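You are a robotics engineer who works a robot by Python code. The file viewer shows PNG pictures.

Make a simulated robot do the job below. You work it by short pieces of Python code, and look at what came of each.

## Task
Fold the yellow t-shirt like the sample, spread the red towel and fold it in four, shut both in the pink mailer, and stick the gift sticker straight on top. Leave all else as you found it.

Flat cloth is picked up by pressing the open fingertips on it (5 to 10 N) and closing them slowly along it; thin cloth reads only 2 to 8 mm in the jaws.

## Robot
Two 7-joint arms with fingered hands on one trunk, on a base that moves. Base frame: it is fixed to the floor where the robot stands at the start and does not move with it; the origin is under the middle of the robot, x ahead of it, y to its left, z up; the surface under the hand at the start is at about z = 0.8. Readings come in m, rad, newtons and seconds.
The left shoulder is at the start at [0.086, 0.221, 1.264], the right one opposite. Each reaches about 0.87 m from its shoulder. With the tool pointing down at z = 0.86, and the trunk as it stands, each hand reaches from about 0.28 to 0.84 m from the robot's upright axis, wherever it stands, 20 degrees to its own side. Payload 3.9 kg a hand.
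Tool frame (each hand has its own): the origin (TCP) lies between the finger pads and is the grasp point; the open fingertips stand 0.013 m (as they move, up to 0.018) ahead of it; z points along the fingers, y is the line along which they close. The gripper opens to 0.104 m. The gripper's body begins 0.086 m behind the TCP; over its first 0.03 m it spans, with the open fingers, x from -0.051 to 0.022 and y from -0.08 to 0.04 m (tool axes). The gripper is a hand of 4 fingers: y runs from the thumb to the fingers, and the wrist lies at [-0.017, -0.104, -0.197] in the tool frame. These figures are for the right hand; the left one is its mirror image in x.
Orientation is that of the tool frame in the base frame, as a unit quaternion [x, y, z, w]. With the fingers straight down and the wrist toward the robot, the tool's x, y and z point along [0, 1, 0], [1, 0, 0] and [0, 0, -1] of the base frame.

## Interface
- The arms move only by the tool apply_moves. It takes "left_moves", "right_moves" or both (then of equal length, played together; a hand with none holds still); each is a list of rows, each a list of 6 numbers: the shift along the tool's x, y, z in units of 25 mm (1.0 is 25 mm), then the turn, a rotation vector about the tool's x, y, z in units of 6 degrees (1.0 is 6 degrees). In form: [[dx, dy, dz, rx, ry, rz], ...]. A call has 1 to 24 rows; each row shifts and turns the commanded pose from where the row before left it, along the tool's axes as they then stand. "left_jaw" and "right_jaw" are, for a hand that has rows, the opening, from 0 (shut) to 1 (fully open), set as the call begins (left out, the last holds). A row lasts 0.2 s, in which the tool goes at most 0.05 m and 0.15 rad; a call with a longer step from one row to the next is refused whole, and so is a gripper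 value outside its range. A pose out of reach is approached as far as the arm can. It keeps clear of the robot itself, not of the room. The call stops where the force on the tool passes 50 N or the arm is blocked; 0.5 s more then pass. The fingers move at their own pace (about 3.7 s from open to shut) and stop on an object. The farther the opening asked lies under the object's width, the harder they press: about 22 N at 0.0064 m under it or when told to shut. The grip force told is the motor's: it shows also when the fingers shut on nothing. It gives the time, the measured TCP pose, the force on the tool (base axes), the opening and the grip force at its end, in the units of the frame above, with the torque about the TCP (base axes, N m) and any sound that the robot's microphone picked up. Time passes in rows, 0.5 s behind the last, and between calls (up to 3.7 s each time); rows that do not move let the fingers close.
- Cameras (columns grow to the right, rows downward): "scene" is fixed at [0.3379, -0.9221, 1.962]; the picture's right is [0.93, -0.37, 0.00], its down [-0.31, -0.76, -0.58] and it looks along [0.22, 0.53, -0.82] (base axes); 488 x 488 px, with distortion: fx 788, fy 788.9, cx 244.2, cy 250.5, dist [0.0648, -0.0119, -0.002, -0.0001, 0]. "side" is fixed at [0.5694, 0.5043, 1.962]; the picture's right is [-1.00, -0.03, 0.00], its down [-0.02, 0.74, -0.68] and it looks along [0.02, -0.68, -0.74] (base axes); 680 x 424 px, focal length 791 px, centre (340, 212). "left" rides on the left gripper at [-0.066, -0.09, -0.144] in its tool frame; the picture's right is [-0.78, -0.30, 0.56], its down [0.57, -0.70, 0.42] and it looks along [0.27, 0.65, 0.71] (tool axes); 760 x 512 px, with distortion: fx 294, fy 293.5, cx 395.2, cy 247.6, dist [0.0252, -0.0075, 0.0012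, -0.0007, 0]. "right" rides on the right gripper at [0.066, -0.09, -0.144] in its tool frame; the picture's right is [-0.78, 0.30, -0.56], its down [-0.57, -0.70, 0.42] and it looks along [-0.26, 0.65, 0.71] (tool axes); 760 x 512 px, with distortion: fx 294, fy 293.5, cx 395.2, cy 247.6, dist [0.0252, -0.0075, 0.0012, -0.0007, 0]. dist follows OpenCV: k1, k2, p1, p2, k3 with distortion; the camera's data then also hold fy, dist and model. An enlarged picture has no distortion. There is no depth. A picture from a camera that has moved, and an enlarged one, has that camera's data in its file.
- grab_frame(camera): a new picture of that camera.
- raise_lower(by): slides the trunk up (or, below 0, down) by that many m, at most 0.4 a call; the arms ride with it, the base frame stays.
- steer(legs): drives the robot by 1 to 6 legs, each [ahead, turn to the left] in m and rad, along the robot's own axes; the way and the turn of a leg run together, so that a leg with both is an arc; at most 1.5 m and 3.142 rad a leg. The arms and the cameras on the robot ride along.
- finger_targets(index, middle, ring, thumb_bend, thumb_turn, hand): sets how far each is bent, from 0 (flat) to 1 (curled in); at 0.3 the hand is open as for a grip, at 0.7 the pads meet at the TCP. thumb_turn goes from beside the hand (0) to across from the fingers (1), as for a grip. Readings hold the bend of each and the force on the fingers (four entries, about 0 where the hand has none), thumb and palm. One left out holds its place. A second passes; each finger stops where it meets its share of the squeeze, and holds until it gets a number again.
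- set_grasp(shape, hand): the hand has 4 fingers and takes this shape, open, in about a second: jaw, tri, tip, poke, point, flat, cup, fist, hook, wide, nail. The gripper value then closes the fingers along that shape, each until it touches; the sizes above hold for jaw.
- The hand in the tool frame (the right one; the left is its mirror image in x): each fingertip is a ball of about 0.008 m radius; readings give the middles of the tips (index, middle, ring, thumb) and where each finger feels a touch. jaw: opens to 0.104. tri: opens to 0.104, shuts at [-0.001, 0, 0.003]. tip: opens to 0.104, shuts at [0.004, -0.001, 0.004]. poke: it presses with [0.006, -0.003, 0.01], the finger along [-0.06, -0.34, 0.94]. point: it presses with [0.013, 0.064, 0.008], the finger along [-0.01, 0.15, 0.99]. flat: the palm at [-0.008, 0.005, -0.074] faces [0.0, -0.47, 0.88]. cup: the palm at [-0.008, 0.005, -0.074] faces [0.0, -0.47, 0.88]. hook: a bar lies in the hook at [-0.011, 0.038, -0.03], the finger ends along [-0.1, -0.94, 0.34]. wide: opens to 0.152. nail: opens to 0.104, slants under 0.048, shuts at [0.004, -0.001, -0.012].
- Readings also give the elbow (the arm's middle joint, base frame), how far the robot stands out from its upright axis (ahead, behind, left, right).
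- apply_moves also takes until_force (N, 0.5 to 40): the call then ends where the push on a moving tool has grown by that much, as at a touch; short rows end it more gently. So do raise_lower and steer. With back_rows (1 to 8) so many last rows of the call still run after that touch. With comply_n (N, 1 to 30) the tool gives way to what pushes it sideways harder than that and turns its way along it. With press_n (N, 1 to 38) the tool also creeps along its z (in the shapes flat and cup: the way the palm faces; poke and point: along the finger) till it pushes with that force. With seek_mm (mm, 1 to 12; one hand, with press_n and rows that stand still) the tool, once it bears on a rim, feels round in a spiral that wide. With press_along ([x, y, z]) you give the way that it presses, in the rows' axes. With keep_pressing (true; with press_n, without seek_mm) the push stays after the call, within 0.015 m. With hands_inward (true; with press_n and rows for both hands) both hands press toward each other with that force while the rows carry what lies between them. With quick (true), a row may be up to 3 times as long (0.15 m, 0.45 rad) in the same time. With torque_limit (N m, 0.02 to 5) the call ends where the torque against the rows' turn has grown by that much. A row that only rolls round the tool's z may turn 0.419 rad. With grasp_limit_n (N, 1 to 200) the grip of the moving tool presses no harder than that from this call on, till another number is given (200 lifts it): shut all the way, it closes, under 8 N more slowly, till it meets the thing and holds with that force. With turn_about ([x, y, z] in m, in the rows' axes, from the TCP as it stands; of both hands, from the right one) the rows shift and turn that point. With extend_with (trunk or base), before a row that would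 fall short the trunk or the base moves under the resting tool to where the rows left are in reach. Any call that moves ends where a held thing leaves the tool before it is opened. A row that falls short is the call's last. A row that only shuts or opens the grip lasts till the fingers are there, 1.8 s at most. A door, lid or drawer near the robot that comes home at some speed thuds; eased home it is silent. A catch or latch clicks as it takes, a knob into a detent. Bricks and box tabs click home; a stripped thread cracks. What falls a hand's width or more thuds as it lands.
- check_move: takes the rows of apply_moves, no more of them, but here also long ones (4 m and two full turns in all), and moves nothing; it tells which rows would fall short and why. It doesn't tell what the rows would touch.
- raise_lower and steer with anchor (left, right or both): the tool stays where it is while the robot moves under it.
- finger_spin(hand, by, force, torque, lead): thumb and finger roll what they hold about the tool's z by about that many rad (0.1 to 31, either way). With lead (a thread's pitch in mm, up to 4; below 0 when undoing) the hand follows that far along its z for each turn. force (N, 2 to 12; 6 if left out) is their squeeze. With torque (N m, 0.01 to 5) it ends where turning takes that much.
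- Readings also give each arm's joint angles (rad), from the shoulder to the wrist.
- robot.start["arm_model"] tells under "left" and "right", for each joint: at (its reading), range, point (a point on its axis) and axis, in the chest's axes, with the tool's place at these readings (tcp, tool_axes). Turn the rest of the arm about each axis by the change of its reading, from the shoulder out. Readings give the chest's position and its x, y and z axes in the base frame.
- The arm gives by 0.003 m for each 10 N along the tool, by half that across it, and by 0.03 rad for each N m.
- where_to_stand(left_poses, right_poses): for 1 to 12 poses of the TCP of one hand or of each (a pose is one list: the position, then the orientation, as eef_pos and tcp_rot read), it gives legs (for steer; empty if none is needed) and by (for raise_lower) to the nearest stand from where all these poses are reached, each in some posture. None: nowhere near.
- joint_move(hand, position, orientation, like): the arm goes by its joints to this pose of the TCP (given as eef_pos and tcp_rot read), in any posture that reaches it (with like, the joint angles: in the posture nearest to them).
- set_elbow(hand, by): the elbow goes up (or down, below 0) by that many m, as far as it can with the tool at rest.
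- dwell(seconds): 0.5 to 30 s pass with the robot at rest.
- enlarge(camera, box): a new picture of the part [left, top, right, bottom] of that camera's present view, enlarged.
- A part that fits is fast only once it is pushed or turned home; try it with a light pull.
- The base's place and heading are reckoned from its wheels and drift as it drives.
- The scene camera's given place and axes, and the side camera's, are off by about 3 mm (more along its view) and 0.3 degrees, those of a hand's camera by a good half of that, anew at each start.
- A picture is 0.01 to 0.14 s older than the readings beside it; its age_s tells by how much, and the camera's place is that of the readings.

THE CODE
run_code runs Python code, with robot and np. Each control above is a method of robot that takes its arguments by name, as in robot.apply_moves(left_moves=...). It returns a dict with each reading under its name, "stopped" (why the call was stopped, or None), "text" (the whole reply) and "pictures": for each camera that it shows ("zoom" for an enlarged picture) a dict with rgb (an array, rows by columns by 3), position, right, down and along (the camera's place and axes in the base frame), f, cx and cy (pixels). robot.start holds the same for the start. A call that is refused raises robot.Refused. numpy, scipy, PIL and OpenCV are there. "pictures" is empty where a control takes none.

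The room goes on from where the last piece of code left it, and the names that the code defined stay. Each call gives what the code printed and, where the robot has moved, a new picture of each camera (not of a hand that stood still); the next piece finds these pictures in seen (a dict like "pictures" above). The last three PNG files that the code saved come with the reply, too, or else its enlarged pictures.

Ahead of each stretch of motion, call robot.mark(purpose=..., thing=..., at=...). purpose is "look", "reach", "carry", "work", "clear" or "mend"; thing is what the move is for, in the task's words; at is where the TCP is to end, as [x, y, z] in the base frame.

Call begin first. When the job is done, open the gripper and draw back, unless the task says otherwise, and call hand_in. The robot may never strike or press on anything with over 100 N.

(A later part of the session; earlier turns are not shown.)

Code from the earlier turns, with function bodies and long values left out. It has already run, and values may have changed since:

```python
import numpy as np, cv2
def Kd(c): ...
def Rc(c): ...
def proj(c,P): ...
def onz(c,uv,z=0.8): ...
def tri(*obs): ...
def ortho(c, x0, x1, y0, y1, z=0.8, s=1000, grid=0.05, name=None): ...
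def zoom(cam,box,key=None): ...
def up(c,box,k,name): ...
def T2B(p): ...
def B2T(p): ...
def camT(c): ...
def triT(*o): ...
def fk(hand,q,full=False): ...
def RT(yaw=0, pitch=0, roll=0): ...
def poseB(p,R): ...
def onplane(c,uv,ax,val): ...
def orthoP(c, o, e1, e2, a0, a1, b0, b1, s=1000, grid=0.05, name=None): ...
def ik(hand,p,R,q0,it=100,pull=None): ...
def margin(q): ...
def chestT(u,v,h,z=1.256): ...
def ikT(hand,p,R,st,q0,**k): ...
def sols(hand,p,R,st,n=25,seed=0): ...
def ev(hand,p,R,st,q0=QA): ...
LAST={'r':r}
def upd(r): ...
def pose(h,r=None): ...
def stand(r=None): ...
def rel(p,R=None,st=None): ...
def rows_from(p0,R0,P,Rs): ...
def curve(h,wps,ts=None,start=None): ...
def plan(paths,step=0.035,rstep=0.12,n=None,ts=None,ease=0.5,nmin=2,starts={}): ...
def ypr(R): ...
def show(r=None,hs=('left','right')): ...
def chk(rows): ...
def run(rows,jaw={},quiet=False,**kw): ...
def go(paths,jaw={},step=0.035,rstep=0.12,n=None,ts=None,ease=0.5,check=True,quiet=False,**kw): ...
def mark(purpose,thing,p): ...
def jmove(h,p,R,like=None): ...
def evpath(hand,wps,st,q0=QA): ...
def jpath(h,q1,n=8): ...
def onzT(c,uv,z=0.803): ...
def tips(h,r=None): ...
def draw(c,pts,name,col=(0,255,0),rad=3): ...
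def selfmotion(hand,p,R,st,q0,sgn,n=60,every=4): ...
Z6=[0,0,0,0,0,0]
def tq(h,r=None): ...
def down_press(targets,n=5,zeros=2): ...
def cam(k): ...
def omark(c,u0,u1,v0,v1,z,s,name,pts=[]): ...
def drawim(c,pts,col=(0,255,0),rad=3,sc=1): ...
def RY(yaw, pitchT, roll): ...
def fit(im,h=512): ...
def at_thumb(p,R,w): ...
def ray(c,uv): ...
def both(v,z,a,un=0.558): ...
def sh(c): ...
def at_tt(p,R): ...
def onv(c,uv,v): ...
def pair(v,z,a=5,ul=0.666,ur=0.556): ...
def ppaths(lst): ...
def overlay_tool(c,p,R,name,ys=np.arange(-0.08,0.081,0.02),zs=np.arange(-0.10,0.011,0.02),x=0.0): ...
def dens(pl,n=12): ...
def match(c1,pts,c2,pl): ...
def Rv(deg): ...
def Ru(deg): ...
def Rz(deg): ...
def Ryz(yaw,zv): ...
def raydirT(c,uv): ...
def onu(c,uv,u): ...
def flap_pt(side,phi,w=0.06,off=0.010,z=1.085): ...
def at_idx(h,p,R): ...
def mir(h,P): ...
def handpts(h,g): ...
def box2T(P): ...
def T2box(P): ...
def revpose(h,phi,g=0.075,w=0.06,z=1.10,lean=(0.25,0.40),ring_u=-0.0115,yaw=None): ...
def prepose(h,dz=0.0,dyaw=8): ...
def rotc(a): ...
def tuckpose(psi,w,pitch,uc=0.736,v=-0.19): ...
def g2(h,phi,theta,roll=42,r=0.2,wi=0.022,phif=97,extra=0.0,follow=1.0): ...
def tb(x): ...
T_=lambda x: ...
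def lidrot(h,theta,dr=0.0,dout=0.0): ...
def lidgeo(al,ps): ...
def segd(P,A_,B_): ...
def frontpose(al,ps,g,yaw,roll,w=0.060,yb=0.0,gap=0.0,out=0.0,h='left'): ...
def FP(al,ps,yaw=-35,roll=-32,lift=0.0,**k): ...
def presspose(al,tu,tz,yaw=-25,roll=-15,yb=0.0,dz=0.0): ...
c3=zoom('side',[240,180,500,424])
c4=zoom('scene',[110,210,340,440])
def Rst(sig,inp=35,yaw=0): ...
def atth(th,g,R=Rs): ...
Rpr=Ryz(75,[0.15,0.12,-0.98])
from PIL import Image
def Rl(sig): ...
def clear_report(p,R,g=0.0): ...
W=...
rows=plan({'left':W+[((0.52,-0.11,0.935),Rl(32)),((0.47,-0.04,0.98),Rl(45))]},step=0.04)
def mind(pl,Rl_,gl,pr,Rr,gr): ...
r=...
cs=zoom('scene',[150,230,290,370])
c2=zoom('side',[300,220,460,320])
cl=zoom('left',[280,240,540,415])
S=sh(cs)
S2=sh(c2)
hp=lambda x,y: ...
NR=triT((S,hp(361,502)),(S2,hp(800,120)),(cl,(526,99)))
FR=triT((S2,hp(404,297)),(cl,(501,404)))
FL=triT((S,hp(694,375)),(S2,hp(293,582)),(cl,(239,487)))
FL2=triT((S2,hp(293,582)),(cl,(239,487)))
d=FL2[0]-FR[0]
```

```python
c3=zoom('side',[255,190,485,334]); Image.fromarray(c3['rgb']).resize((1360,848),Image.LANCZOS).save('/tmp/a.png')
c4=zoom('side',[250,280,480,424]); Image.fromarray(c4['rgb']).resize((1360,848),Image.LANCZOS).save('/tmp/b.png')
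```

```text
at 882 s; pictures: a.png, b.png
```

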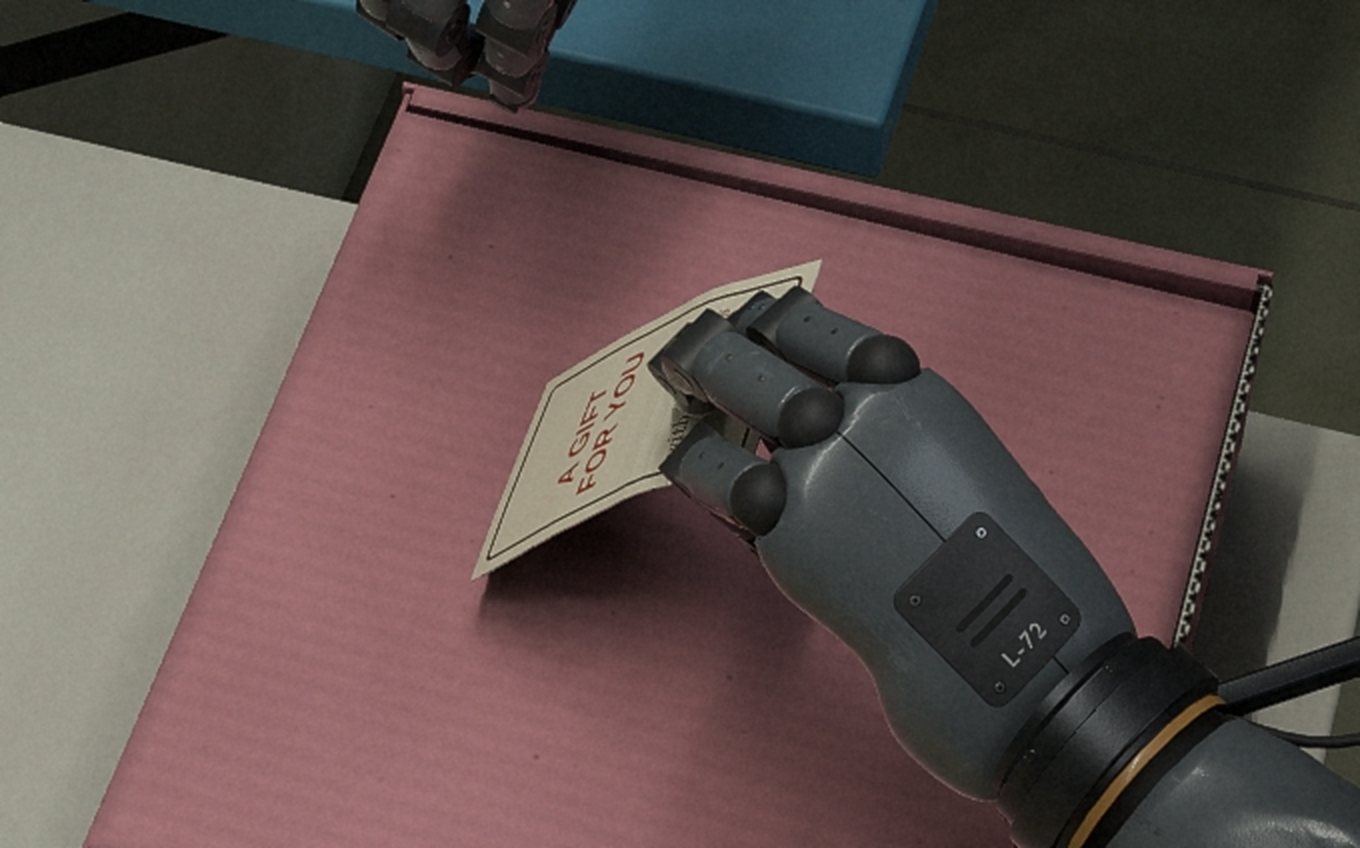

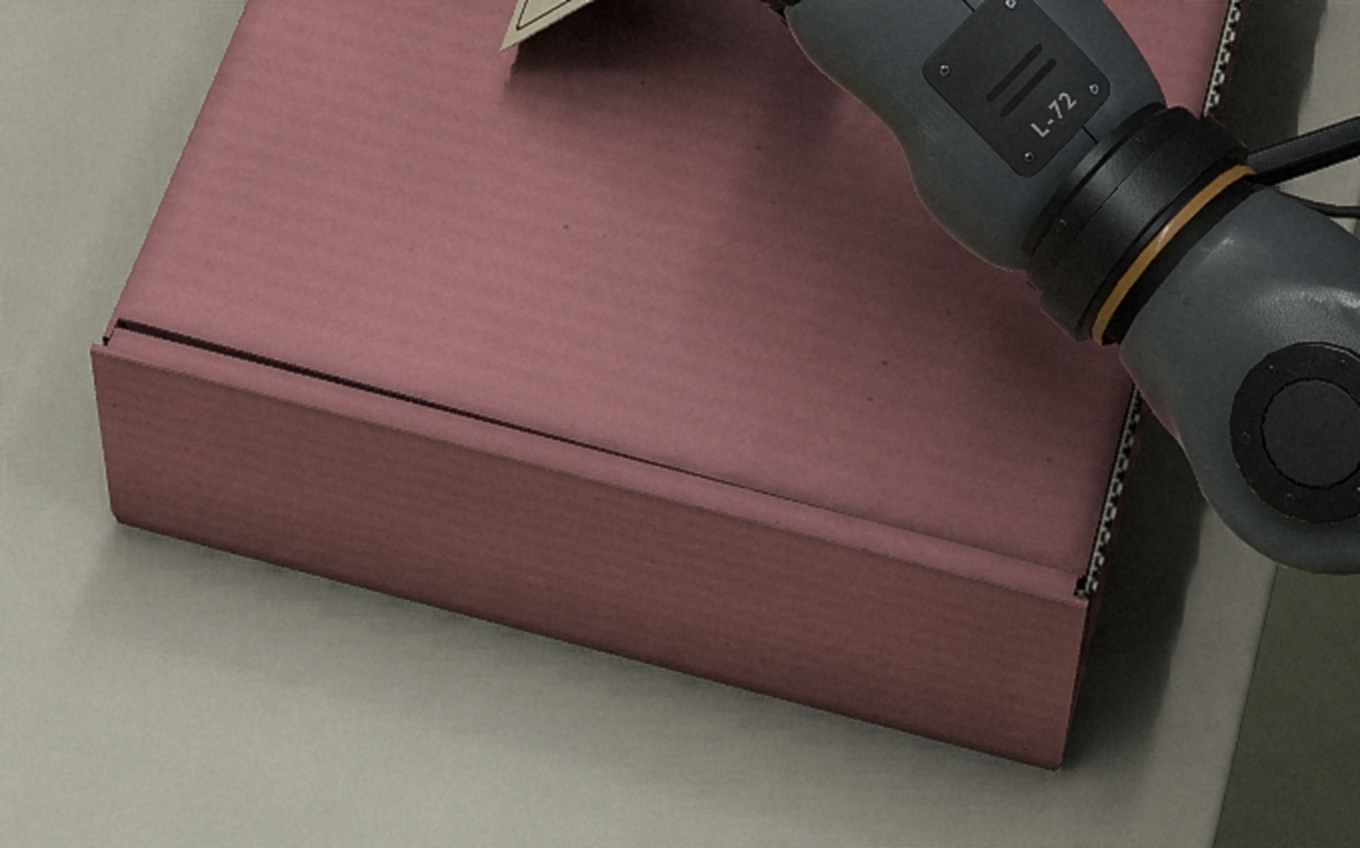

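```python
oz=lambda c,uv,z: np.ravel(onzT(sh(c),uv,z))
BR=oz(c3,hp(403,85),0.888); FRb=oz(c3,hp(1272,273),0.888); BL=oz(c4,hp(91,346),0.888); FLb=oz(c4,hp(1087,602),0.888)
print(BR,FRb,BL,FLb,(BR+FRb+BL+FLb)/4)
for a,b in ((BR,BL),(FRb,FLb)): d=b-a; print(np.degrees(np.arctan2(-d[0],d[1])))
for a,b in ((FRb,BR),(FLb,BL)): d=b-a; print(np.degrees(np.arctan2(d[1],d[0])))
a,b=oz(c2,hp(404,297),0.906),oz(c2,hp(293,582),0.906); d=b-a; print(a,b,np.degrees(np.arctan2(-d[0],d[1])))
W=[((0.594,-0.147,0.959),Rl(33)),((0.585,-0.147,0.944),Rl(33)),((0.579,-0.147,0.932),Rl(33))]
print(chk(plan({'left':W},step=0.01)))
for end in [((0.52,-0.08,0.96),Rl(42)),((0.53,-0.05,0.97),Rl(45))]:
    print(chk(plan({'left':W+[((0.555,-0.13,0.945),Rl(35)),end]},step=0.02)))
```

```text
[ 0.7464 -0.3052  0.888 ] [ 0.4693 -0.3092  0.888 ] [0.7434 0.0038 0.888 ] [0.4663 0.0006 0.888 ] [ 0.6063 -0.1525  0.888 ]
0.5725859136644047
0.5578494299056007
0.834740586261536
0.662469663178309
[ 0.6632 -0.1879  0.906 ] [ 0.6629 -0.1122  0.906 ] 0.19943195232497907
every row is in reach
every row is in reach
every row is in reach
at 882 s; pictures: scene, side
```

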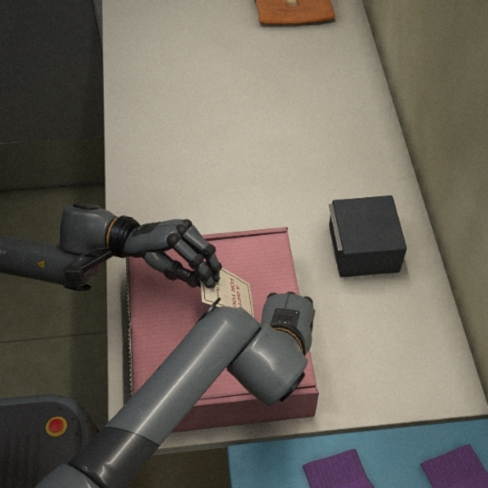

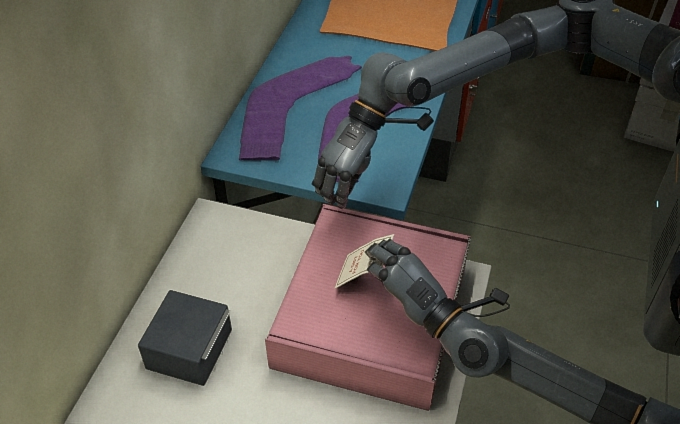

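```python
def Rl(sig): return Rz(0.6)@Ru(-0.8)@Rst(sig)
mark('carry','gift sticker',(0.580,-0.147,0.931))
r=go({'left':[((0.594,-0.147,0.957),Rl(33)),((0.586,-0.147,0.943),Rl(33)),((0.580,-0.147,0.931),Rl(33))],
      'right':[((0.685,-0.205,0.955),Rpr),((0.668,-0.168,0.938),Rpr),((0.655,-0.152,0.918),Rpr)]},n=10,ease=0.6)
c2=zoom('side',[300,220,460,320]); Image.fromarray(c2['rgb']).resize((1360,848),Image.LANCZOS).save('/tmp/b.png')
cl=zoom('left',[280,220,540,395]); Image.fromarray(cl['rgb']).save('/tmp/c.png')
```

```text
left [ 0.5798 -0.1471  0.9301] (np.float64(1.5), array([ 0.69 , -0.574, -0.441])) F [0.3 0.1 0.9] w 0.0 g 22.3 ff [13.0, 7.7, 0.0, 0.0, 20.2, 0.0] elb [0.06 0.05 0.97] q [-0.42 -0.03 -0.5   1.81 -0.61  0.29  0.75]
right [ 0.6544 -0.1528  0.9179] (np.float64(75.0), array([ 0.151,  0.122, -0.981])) F [ 0.1 -0.3  0.4] w 0.0 g 2.7 ff [0.0, 0.1, 0.0, 0.0, 0.0, 0.1] elb [ 0.38 -0.54  1.16] q [ 0.96  0.89 -1.19  1.83  1.31 -0.62 -0.28]
   left_touch : [[-0.0064, 0.0018, 0.0029], [0.0105, 0.0016, 0.0032], None, [-0.0003, 0.0019, 0.0031]]
   left joints allow a turn about the tool's z of : [5.76, 0.0]
   right joints allow a turn about the tool's z of : [2.618, -2.967]
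t 884.9 stand [ 0.086 -0.148 -0.5    1.243]
at 885 s; pictures: scene, right, left, side, b.png, c.png
```

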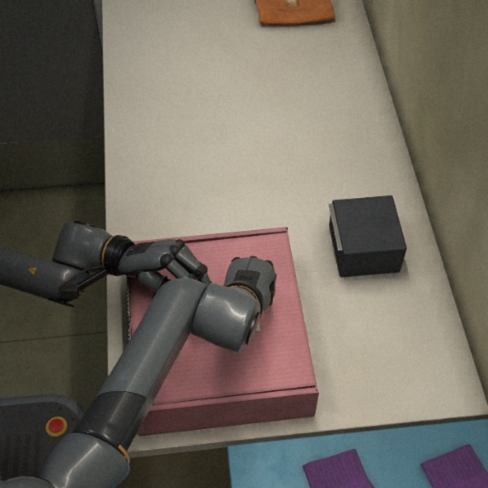

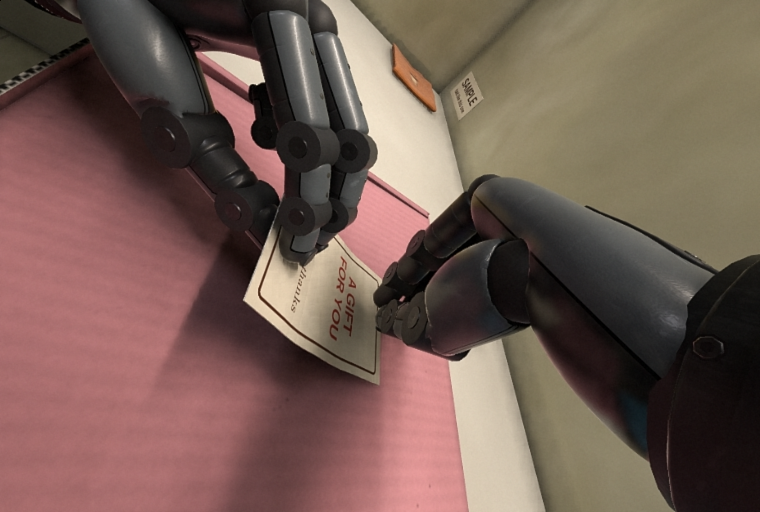

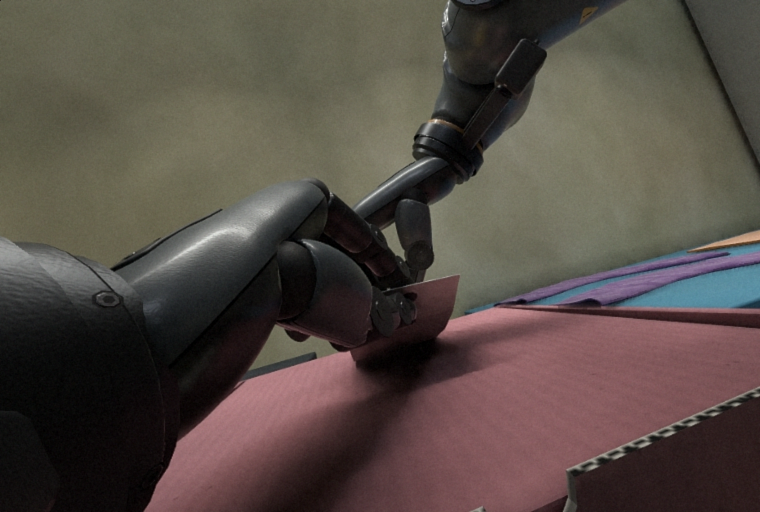

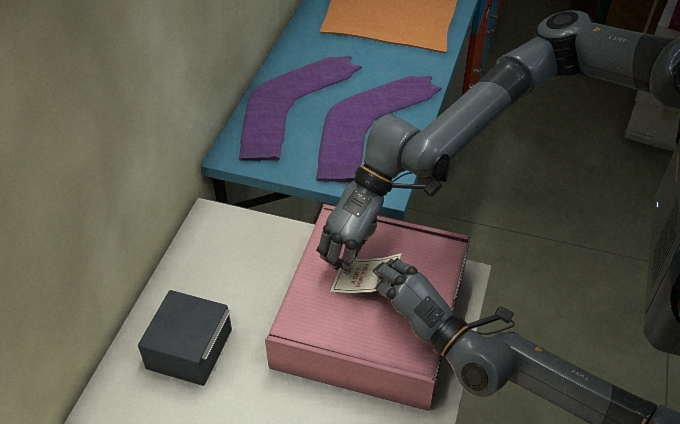

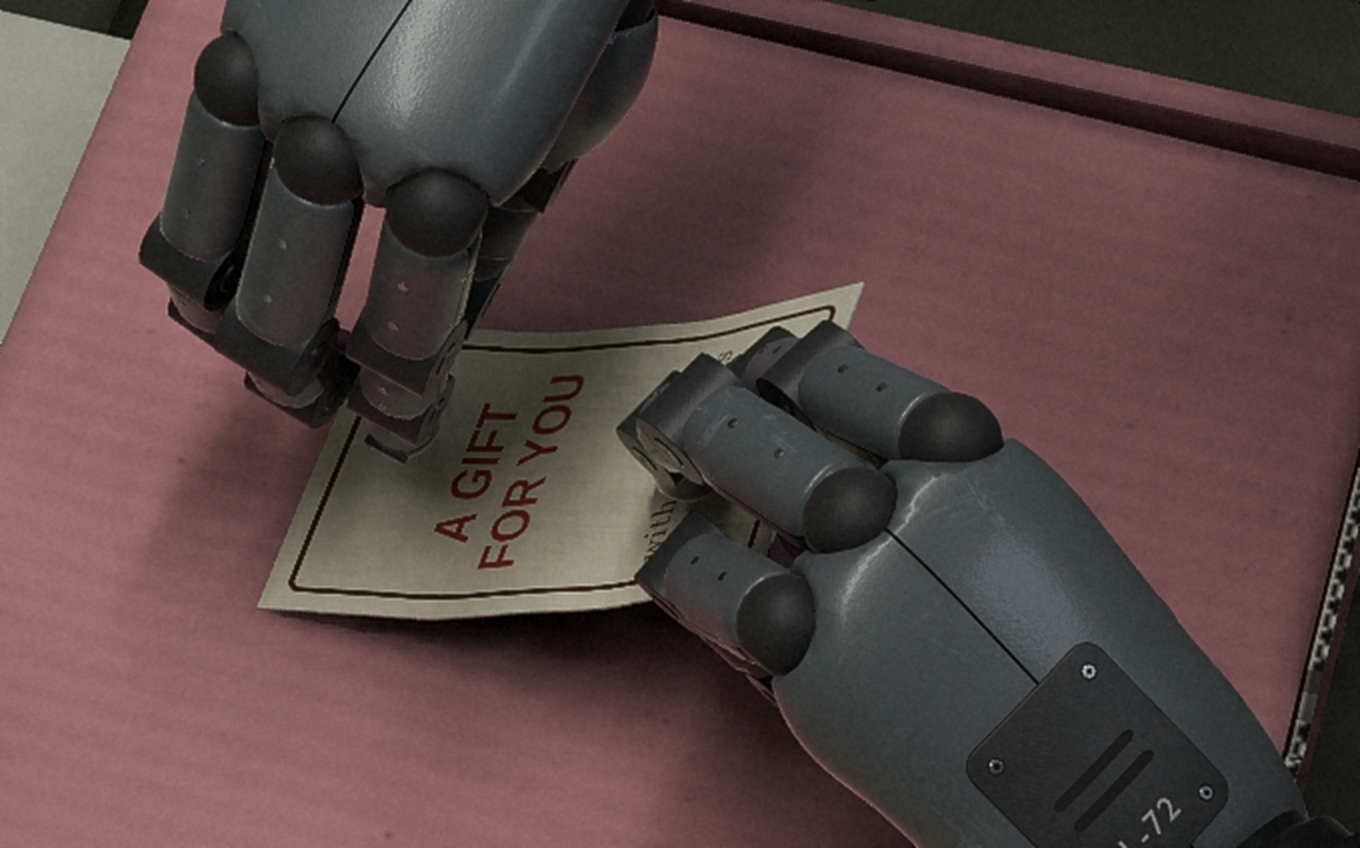

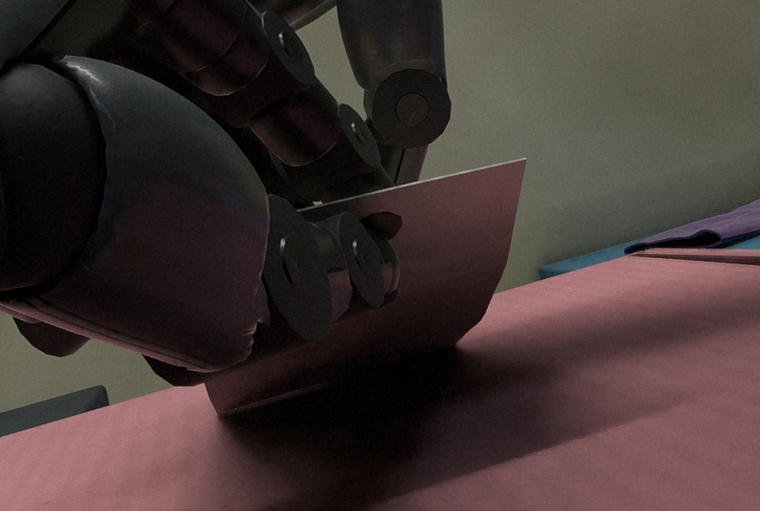

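```python
cr=zoom('right',[220,240,440,400]); Image.fromarray(cr['rgb']).save('/tmp/a.png')
FL=oz(c2,hp(257,608),0.888); E=oz(c2,hp(345,407),0.888); d=FL-E; print(FL,E,np.degrees(np.arctan2(-d[0],d[1])))
c_=cam('right'); print(np.ravel(onzT(c_,(379,384),0.888)), triT((c_,(244,300)),(sh(c2),hp(864,282))))
```

```text
[ 0.672  -0.1168  0.888 ] [ 0.6704 -0.1708  0.888 ] -1.6791601624958186
[ 0.6719 -0.1879  0.888 ] (array([ 0.5691, -0.1905,  0.9414]), [0.0004, 0.0004])
at 885 s; pictures: a.png
```

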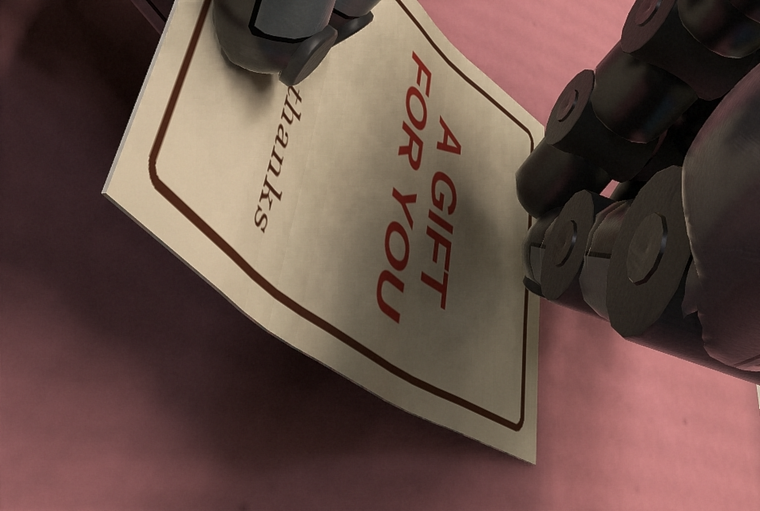

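```python
def edgefit(c,p0,p1,w=6,n=25):
    from scipy.ndimage import map_coordinates, gaussian_filter
    im=c['rgb'].astype(float); g=gaussian_filter(im[...,1]/(im[...,0]+1),0.8)
    p0=np.array(p0,float);p1=np.array(p1,float); t=(p1-p0)/np.linalg.norm(p1-p0); nn=np.array([-t[1],t[0]]); out=[]
    for s in np.linspace(0,1,n):
        q=p0+s*(p1-p0); o=np.linspace(-w,w,8*w+1); P=q+o[:,None]*nn
        v=map_coordinates(g,[P[:,1],P[:,0]],order=1); dv=np.abs(np.gradient(v)); out.append(P[np.argmax(dv)])
    return np.array(out)
def lineyaw(c,pts,z):
    P=np.array([np.ravel(onzT(c,p,z)) for p in pts]); m=P.mean(0); d=np.linalg.svd(P[:,:2]-m[:2])[2][0]
    a=np.degrees(np.arctan2(d[1],d[0])); return m, (a+45)%90-45, np.ptp((P[:,:2]-m[:2])@d), np.std((P[:,:2]-m[:2])@np.array([-d[1],d[0]]))
pts=edgefit(c2,hp(262,597),hp(335,428),4); print(lineyaw(sh(c2),pts,0.888))
pts=edgefit(cr,(536,455),(539,305),5); print(lineyaw(cr,pts,0.888))
print(np.ravel(onzT(cr,(536,464),0.888)), np.ravel(onzT(cr,(543,125),0.888)))
c_=cam('right'); pts=edgefit(c_,(467,505),(451,365),6); print('hinge in right cam',lineyaw(c_,pts,0.889))
pts=edgefit(c2,hp(125,55),hp(5,335),4); print('hinge in side',lineyaw(sh(c2),pts,0.889))
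```

```text
(array([ 0.6721, -0.1423,  0.888 ]), np.float64(-0.7635033403631581), np.float64(0.04533044873284743), np.float64(8.6904631800992e-05))
(array([ 0.6717, -0.1723,  0.888 ]), np.float64(0.8533856212305295), np.float64(0.030120453985290247), np.float64(0.00010540233288942678))
[ 0.6721 -0.1885  0.888 ] [ 0.6708 -0.1113  0.888 ]
hinge in right cam (array([ 0.7445, -0.2064,  0.889 ]), np.float64(2.408393531167121), np.float64(0.08279239170300298), np.float64(0.00023718132011269519))
hinge in side (array([ 0.7431, -0.207 ,  0.889 ]), np.float64(0.4248066313168124), np.float64(0.08018375737116544), np.float64(0.00020215459043551752))
at 885 s; pictures: none, as the robot has not moved
```

```python
def Rl(sig): return Rz(1.9)@Ru(-0.8)@Rst(sig)
mark('work','gift sticker',(0.656,-0.152,0.898))
r=go({'left':[((0.577,-0.147,0.931),Rl(33))],'right':[((0.656,-0.152,0.905),Rpr)]},n=3,quiet=True)
pa=[float(x) for x in Rpr.T@np.array([0,0,-1.0])]
rows=plan({'right':[((0.656,-0.152,0.900),Rpr)]},n=2,ease=0)
r=run({'right':rows['right']+[Z6]*4},press_n=7,press_along=pa,keep_pressing=True)
print(r['text'][:600])
c2=zoom('side',[300,220,460,320]); Image.fromarray(c2['rgb']).resize((1360,848),Image.LANCZOS).save('/tmp/b.png')
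cr=zoom('right',[220,220,440,380]); Image.fromarray(cr['rgb']).save('/tmp/a.png')
cl=zoom('left',[280,220,540,395]); Image.fromarray(cl['rgb']).save('/tmp/c.png')
```

```text
left [ 0.5768 -0.1473  0.9313] (np.float64(3.0), array([ 0.704, -0.557, -0.442])) F [ 1.4  0.4 -0.8] w 0.0 g 22.0 ff [13.1, 6.9, 0.1, 0.0, 20.8, 0.0] elb [0.06 0.05 0.97] q [-0.44 -0.03 -0.52  1.83 -0.51  0.26  0.64]
right [ 0.6557 -0.1516  0.8992] (np.float64(75.0), array([ 0.147,  0.122, -0.982])) F [-0.9 -0.8  7.7] w 0.0 g 22.0 ff [0.1, 0.0, 0.0, 0.0, 0.0, 0.1] elb [ 0.39 -0.54  1.15] q [ 0.94  0.86 -1.21  1.79  1.31 -0.6  -0.31]
   left_mean force : [1.28, -0.17, -0.48]
   left_touch : [[-0.0073, 0.0019, 0.0031], [0.011, 0.0018, 0.0025], None, [0.0, 0.0023, 0.0026]]
   right_mean force : [-0.34, -0.19, 6.76]
   right_still pressing with : 7
   right joints allow a turn about the tool's z of : [2.618, -2.967]
t 887.3 stand [ 0.086 -0.148 -0.5    1.243]
clock: 887.3
left_eef_pos: [0.5159, -0.297, 0.9313]
left_tcp_rot: [0.745, 0.407, 0.068, 0.524]
left_wrist_force: [1.5, 0.0, -0.8]
left_mean force: [1.28, -0.17, -0.48]
left_wrist_torque: [0.06, 0.1, -0.02]
left_gripper_width: 0.0
left_grip_force: 22.0
left_shape: tri
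left_bend: [0.7, 0.7, 1.0, 0.7, 1.0]
left_finger forces: [13.1, 6.9, 0.1, 0.0, 20.8, 0.0]
left_fingertips: [[-0.0072, 0.0074, 0.0035], [0.0109, 0.0072, 0.0042], [0.0296, -0.004, -0.0639], [0.0002, -0.0038, 0.0014]]
left_touch: [[-0.0073, 0.0019, 0.0031], [0.011, 0.0018, 0.0025], -, [0.0, 0.0023, 0.0026]]
left_joint angles: [-0.438
at 887 s; pictures: scene, right, left, side, b.png, a.png, c.png
```

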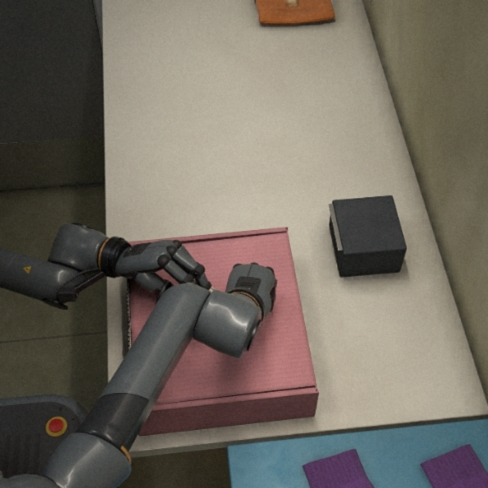

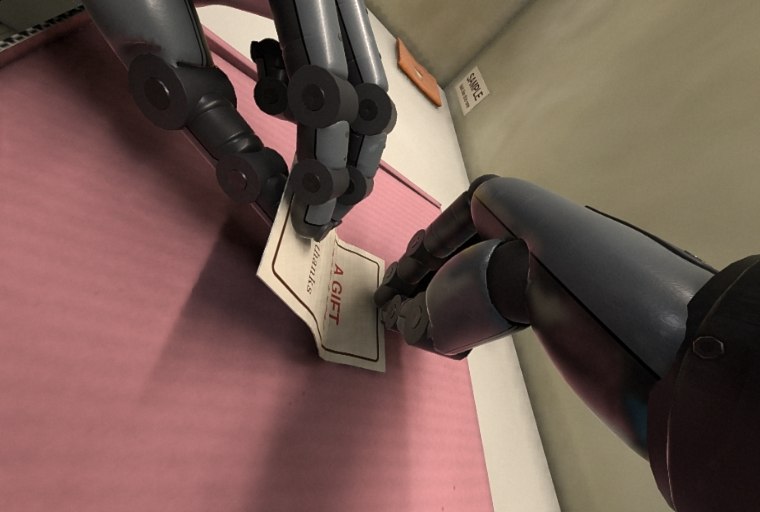

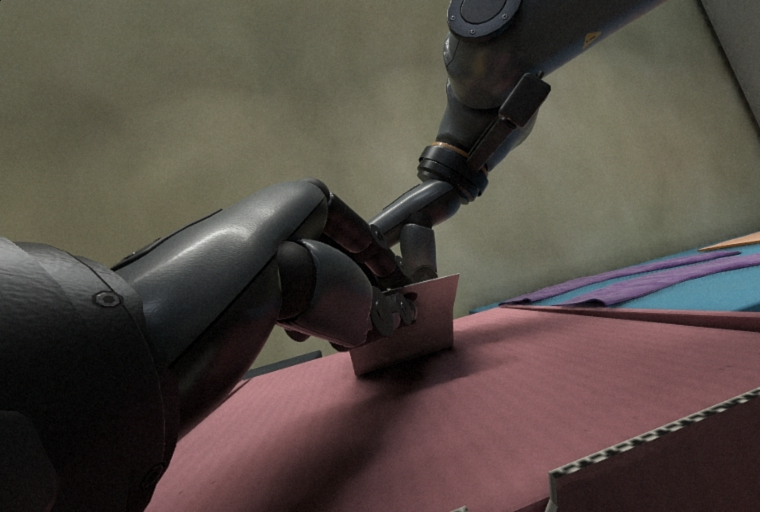

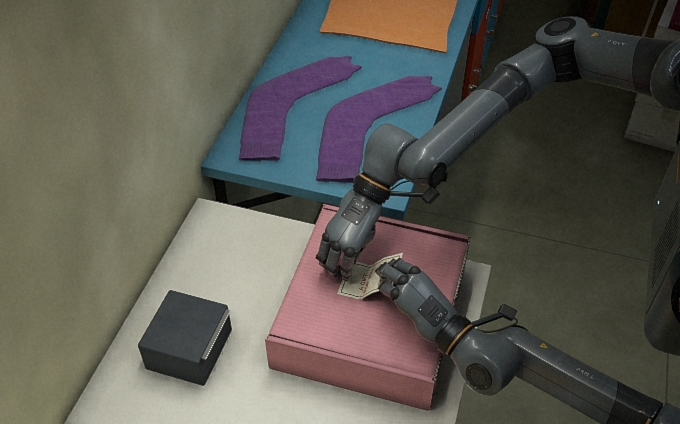

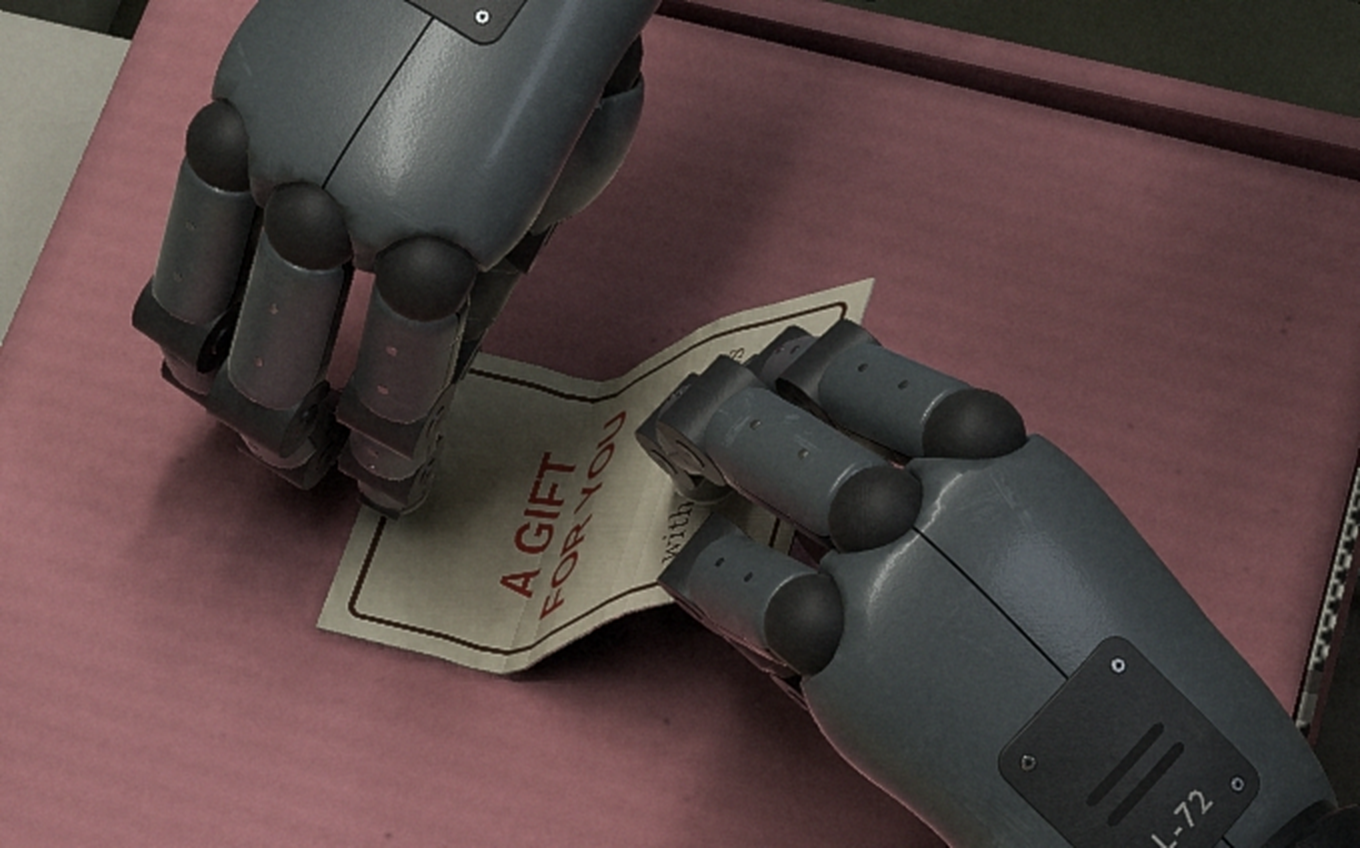

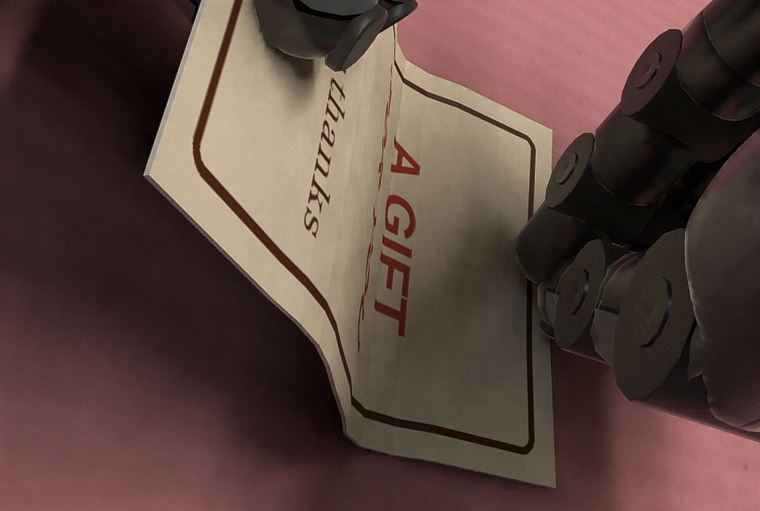

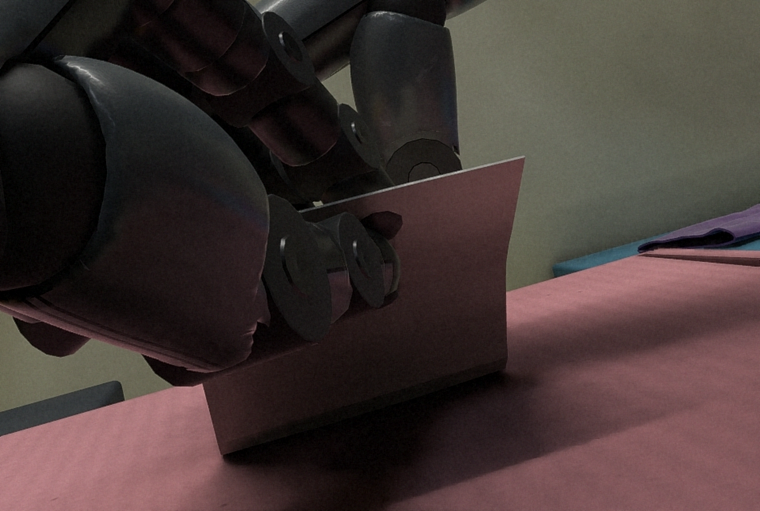

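```python
print(lineyaw(sh(c2),edgefit(c2,hp(321,617),hp(355,520),4),0.887))
print(lineyaw(sh(c2),edgefit(c2,hp(328,630),hp(480,669),4),0.887))
print(lineyaw(sh(c2),edgefit(c2,hp(125,55),hp(5,335),4),0.889))
a,b=np.ravel(onzT(cr,(555,488),0.887)), np.ravel(onzT(cr,(552,129),0.887)); d=b-a; print(a,b,np.degrees(np.arctan2(-d[0],d[1])))
c_=cam('right'); pts=edgefit(c_,(492,505),(471,365),6); print('hinge in right cam',lineyaw(c_,pts,0.889))
print(tips('right'))
```

```text
(array([ 0.66  , -0.1318,  0.887 ]), np.float64(0.2746465024928568), np.float64(0.02512764071313868), np.float64(6.718398170112886e-05))
(array([ 0.6413, -0.1165,  0.887 ]), np.float64(-0.6207008883592948), np.float64(0.03157205957870998), np.float64(0.00015906526940096482))
(array([ 0.7431, -0.207 ,  0.889 ]), np.float64(0.45656218398181636), np.float64(0.08018331693780875), np.float64(0.00020172337398471994))
[ 0.6627 -0.1863  0.887 ] [ 0.6593 -0.1085  0.887 ] 2.4885997045541317
hinge in right cam (array([ 0.7447, -0.2073,  0.889 ]), np.float64(2.2189410075154683), np.float64(0.07771807275386108), np.float64(0.00014232651845597807))
[[ 0.6512 -0.145   0.8953]
 [ 0.6676 -0.1515  0.8979]
 [ 0.6853 -0.1565  0.9019]
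 [ 0.656  -0.155   0.8981]]
at 887 s; pictures: none, as the robot has not moved
```

```python
p,R=pose('left')
p1=p+R[:,1]*0.011+np.array([-0.005,0,0])
rowsA=plan({'left':[(p1,R)]},n=4,ease=0)
rowsB=plan({'left':[((0.548,-0.135,0.947),Rl(34)),((0.520,-0.095,0.960),Rl(38)),((0.505,-0.030,0.985),Rl(45))]},n=10,ease=0.6,starts={'left':(p1,R)})
rows={'left':rowsA['left']+rowsB['left']}
t=chk(rows); print(t)
print(mind(p1,R,0.026,*[pose('right')[0],Rpr,0]))
if 'would fall short' not in t:
    mark('clear','gift sticker',(0.505,-0.030,0.985))
    r=run(rows,jaw={'left':0.25})
    c2=zoom('side',[300,220,460,320]); Image.fromarray(c2['rgb']).resize((1360,848),Image.LANCZOS).save('/tmp/b.png')
```

```text
every row is in reach
(np.float64(0.023), 'r', 'iP')
left [ 0.5045 -0.0298  0.9847] (np.float64(2.6), array([ 0.601, -0.563, -0.568])) F [ 0.5 -0.1  0.7] w 0.0268 g 0.1 ff [0.0, 0.0, 0.0, 0.0, 0.9, 0.0] elb [-0.01  0.18  1.03] q [-0.66  0.48 -0.42  2.34 -0.37  0.01  0.95]
right [ 0.6563 -0.1523  0.8985] (np.float64(75.0), array([ 0.149,  0.12 , -0.982])) F [ 0.3 -1.1  6.9] w 0.0 g 22.1 ff [0.0, 0.0, 0.0, 0.0, 0.1, 0.0] elb [ 0.39 -0.54  1.15] q [ 0.94  0.86 -1.21  1.79  1.3  -0.6  -0.31]
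   left_touch : [None, None, None, [-0.0003, -0.0139, 0.003]]
   right_still pressing with : 7
   left joints allow a turn about the tool's z of : [4.363, -0.698]
t 891.3 stand [ 0.086 -0.148 -0.5    1.243]
at 891 s; pictures: scene, left, side, b.png
```

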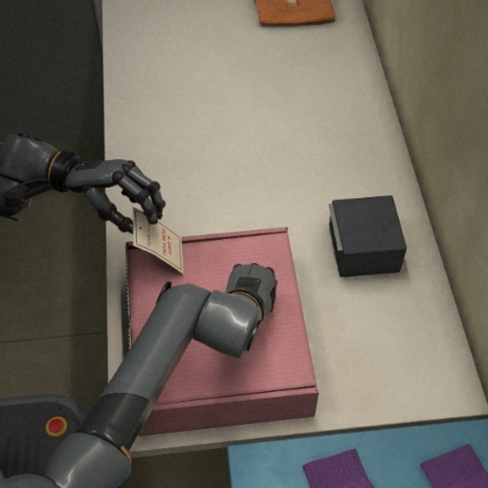

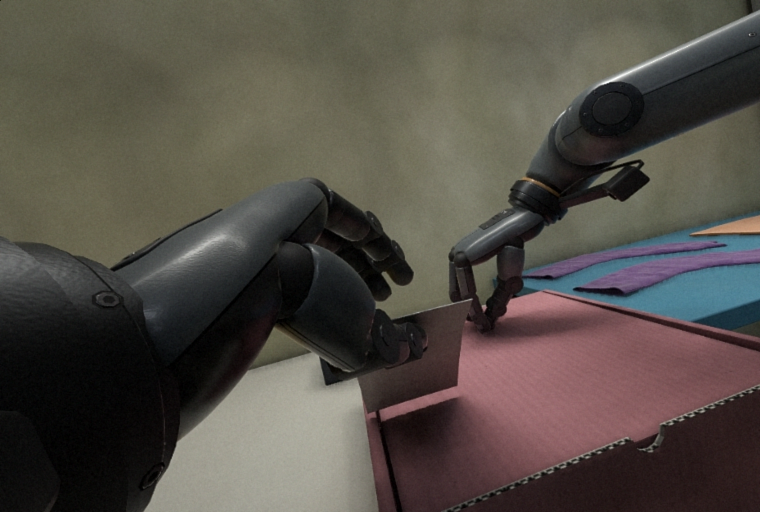

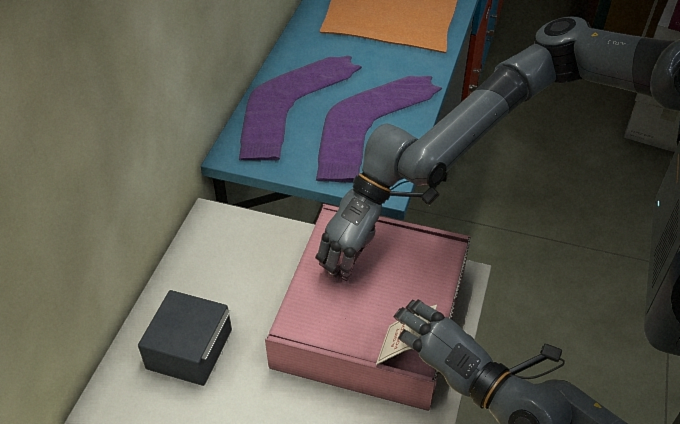

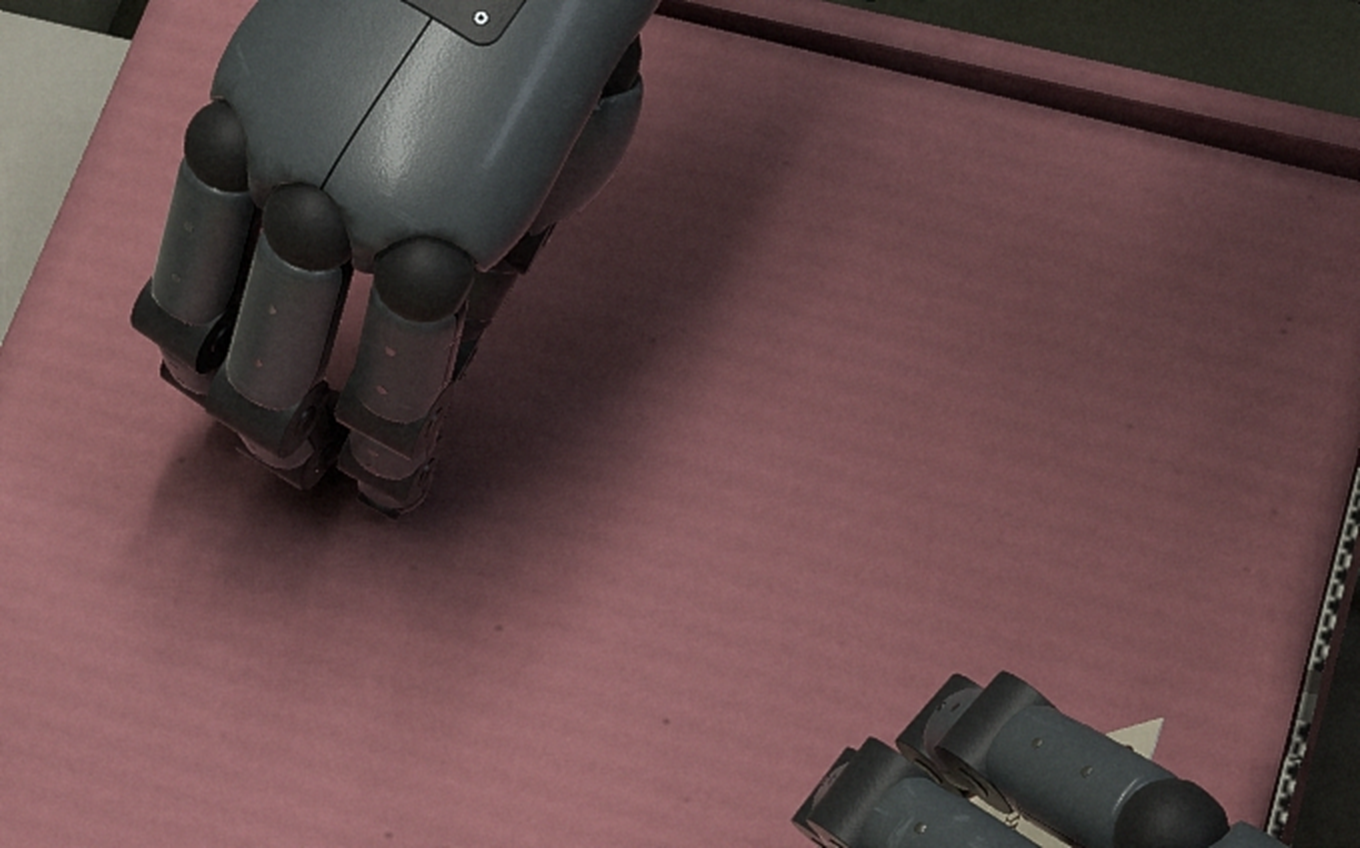

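```python
cs=zoom('scene',[110,190,210,290]); Image.fromarray(cs['rgb']).resize((976,976),Image.LANCZOS).save('/tmp/a.png')
c2=zoom('side',[330,285,490,385]); Image.fromarray(c2['rgb']).resize((1360,848),Image.LANCZOS).save('/tmp/b.png')
cl=zoom('left',[290,260,550,435]); Image.fromarray(cl['rgb']).save('/tmp/c.png')
print(tips('left')); print(LAST['r']['text'])
```

```text
[[ 0.5178 -0.0371  1.0005]
 [ 0.5252 -0.0222  0.9922]
 [ 0.4784  0.0244  0.9979]
 [ 0.491  -0.0324  0.9678]]
clock: 891.3
left_eef_pos: [0.4779, -0.1644, 0.9847]
left_tcp_rot: [0.761, 0.453, 0.004, 0.465]
left_wrist_force: [0.5, -0.2, 0.7]
left_wrist_torque: [0.1, 0.08, -0.05]
left_gripper_width: 0.0268
left_grip_force: 0.1
left_shape: tri
left_bend: [0.61, 0.6, 0.95, 0.6, 1.0]
left_finger forces: [0.0, 0.0, 0.0, 0.0, 0.9, 0.0]
left_fingertips: [[-0.0075, 0.0203, 0.0031], [0.0111, 0.0201, 0.0039], [0.0293, -0.0072, -0.0537], [-0.0003, -0.0216, 0.0029]]
left_touch: [-, -, -, [-0.0003, -0.0139, 0.003]]
left_joint angles: [-0.663, 0.478, -0.422, 2.335, -0.372, 0.01, 0.946]
left_elbow: [0.0371, 0.18, 1.0261]
right_eef_pos: [0.5912, -0.3232, 0.8985]
right_tcp_rot: [0.267, 0.959, 0.06, 0.075]
right_wrist_force: [0.0, -1.1, 6.9]
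right_still pressing with: 7
right_wrist_torque: [0.0, 0.09, 0.07]
right_gripper_width: 0.0
right_grip_force: 22.1
right_shape: jaw
right_bend: [0.71, 0.71, 0.71, 0.73, 1.0]
right_finger forces: [0.0, 0.0, 0.0, 0.0, 0.1, 0.0]
right_fingertips: [[0.0066, 0.0046, 0.004], [-0.0112, 0.003, 0.003], [-0.0299, 0.0034, 0.0011], [-0.001, -0.0033, 0.0007]]
right_joint angles: [0.941, 0.859, -1.208, 1.787, 1.304, -0.602, -0.309]
right_elbow: [0.2271, -0.6189, 1.151]
left joints allow a turn about the tool's z of: [4.363, -0.698]
trunk travel left (down, up): [-0.696, 0.244]
robot x, y, heading: [0.0436, -0.1654, -0.281]
stands out: [0.62, 0.24, 0.4, 0.45]
chest position: [0.0401, -0.1644, 1.2426]
chest axes: [[0.9623, -0.2719, 0.0008], [0.2719, 0.9623, 0.0002], [-0.0008, 0.0, 1.0]]
at 891 s; pictures: a.png, b.png, c.png
```

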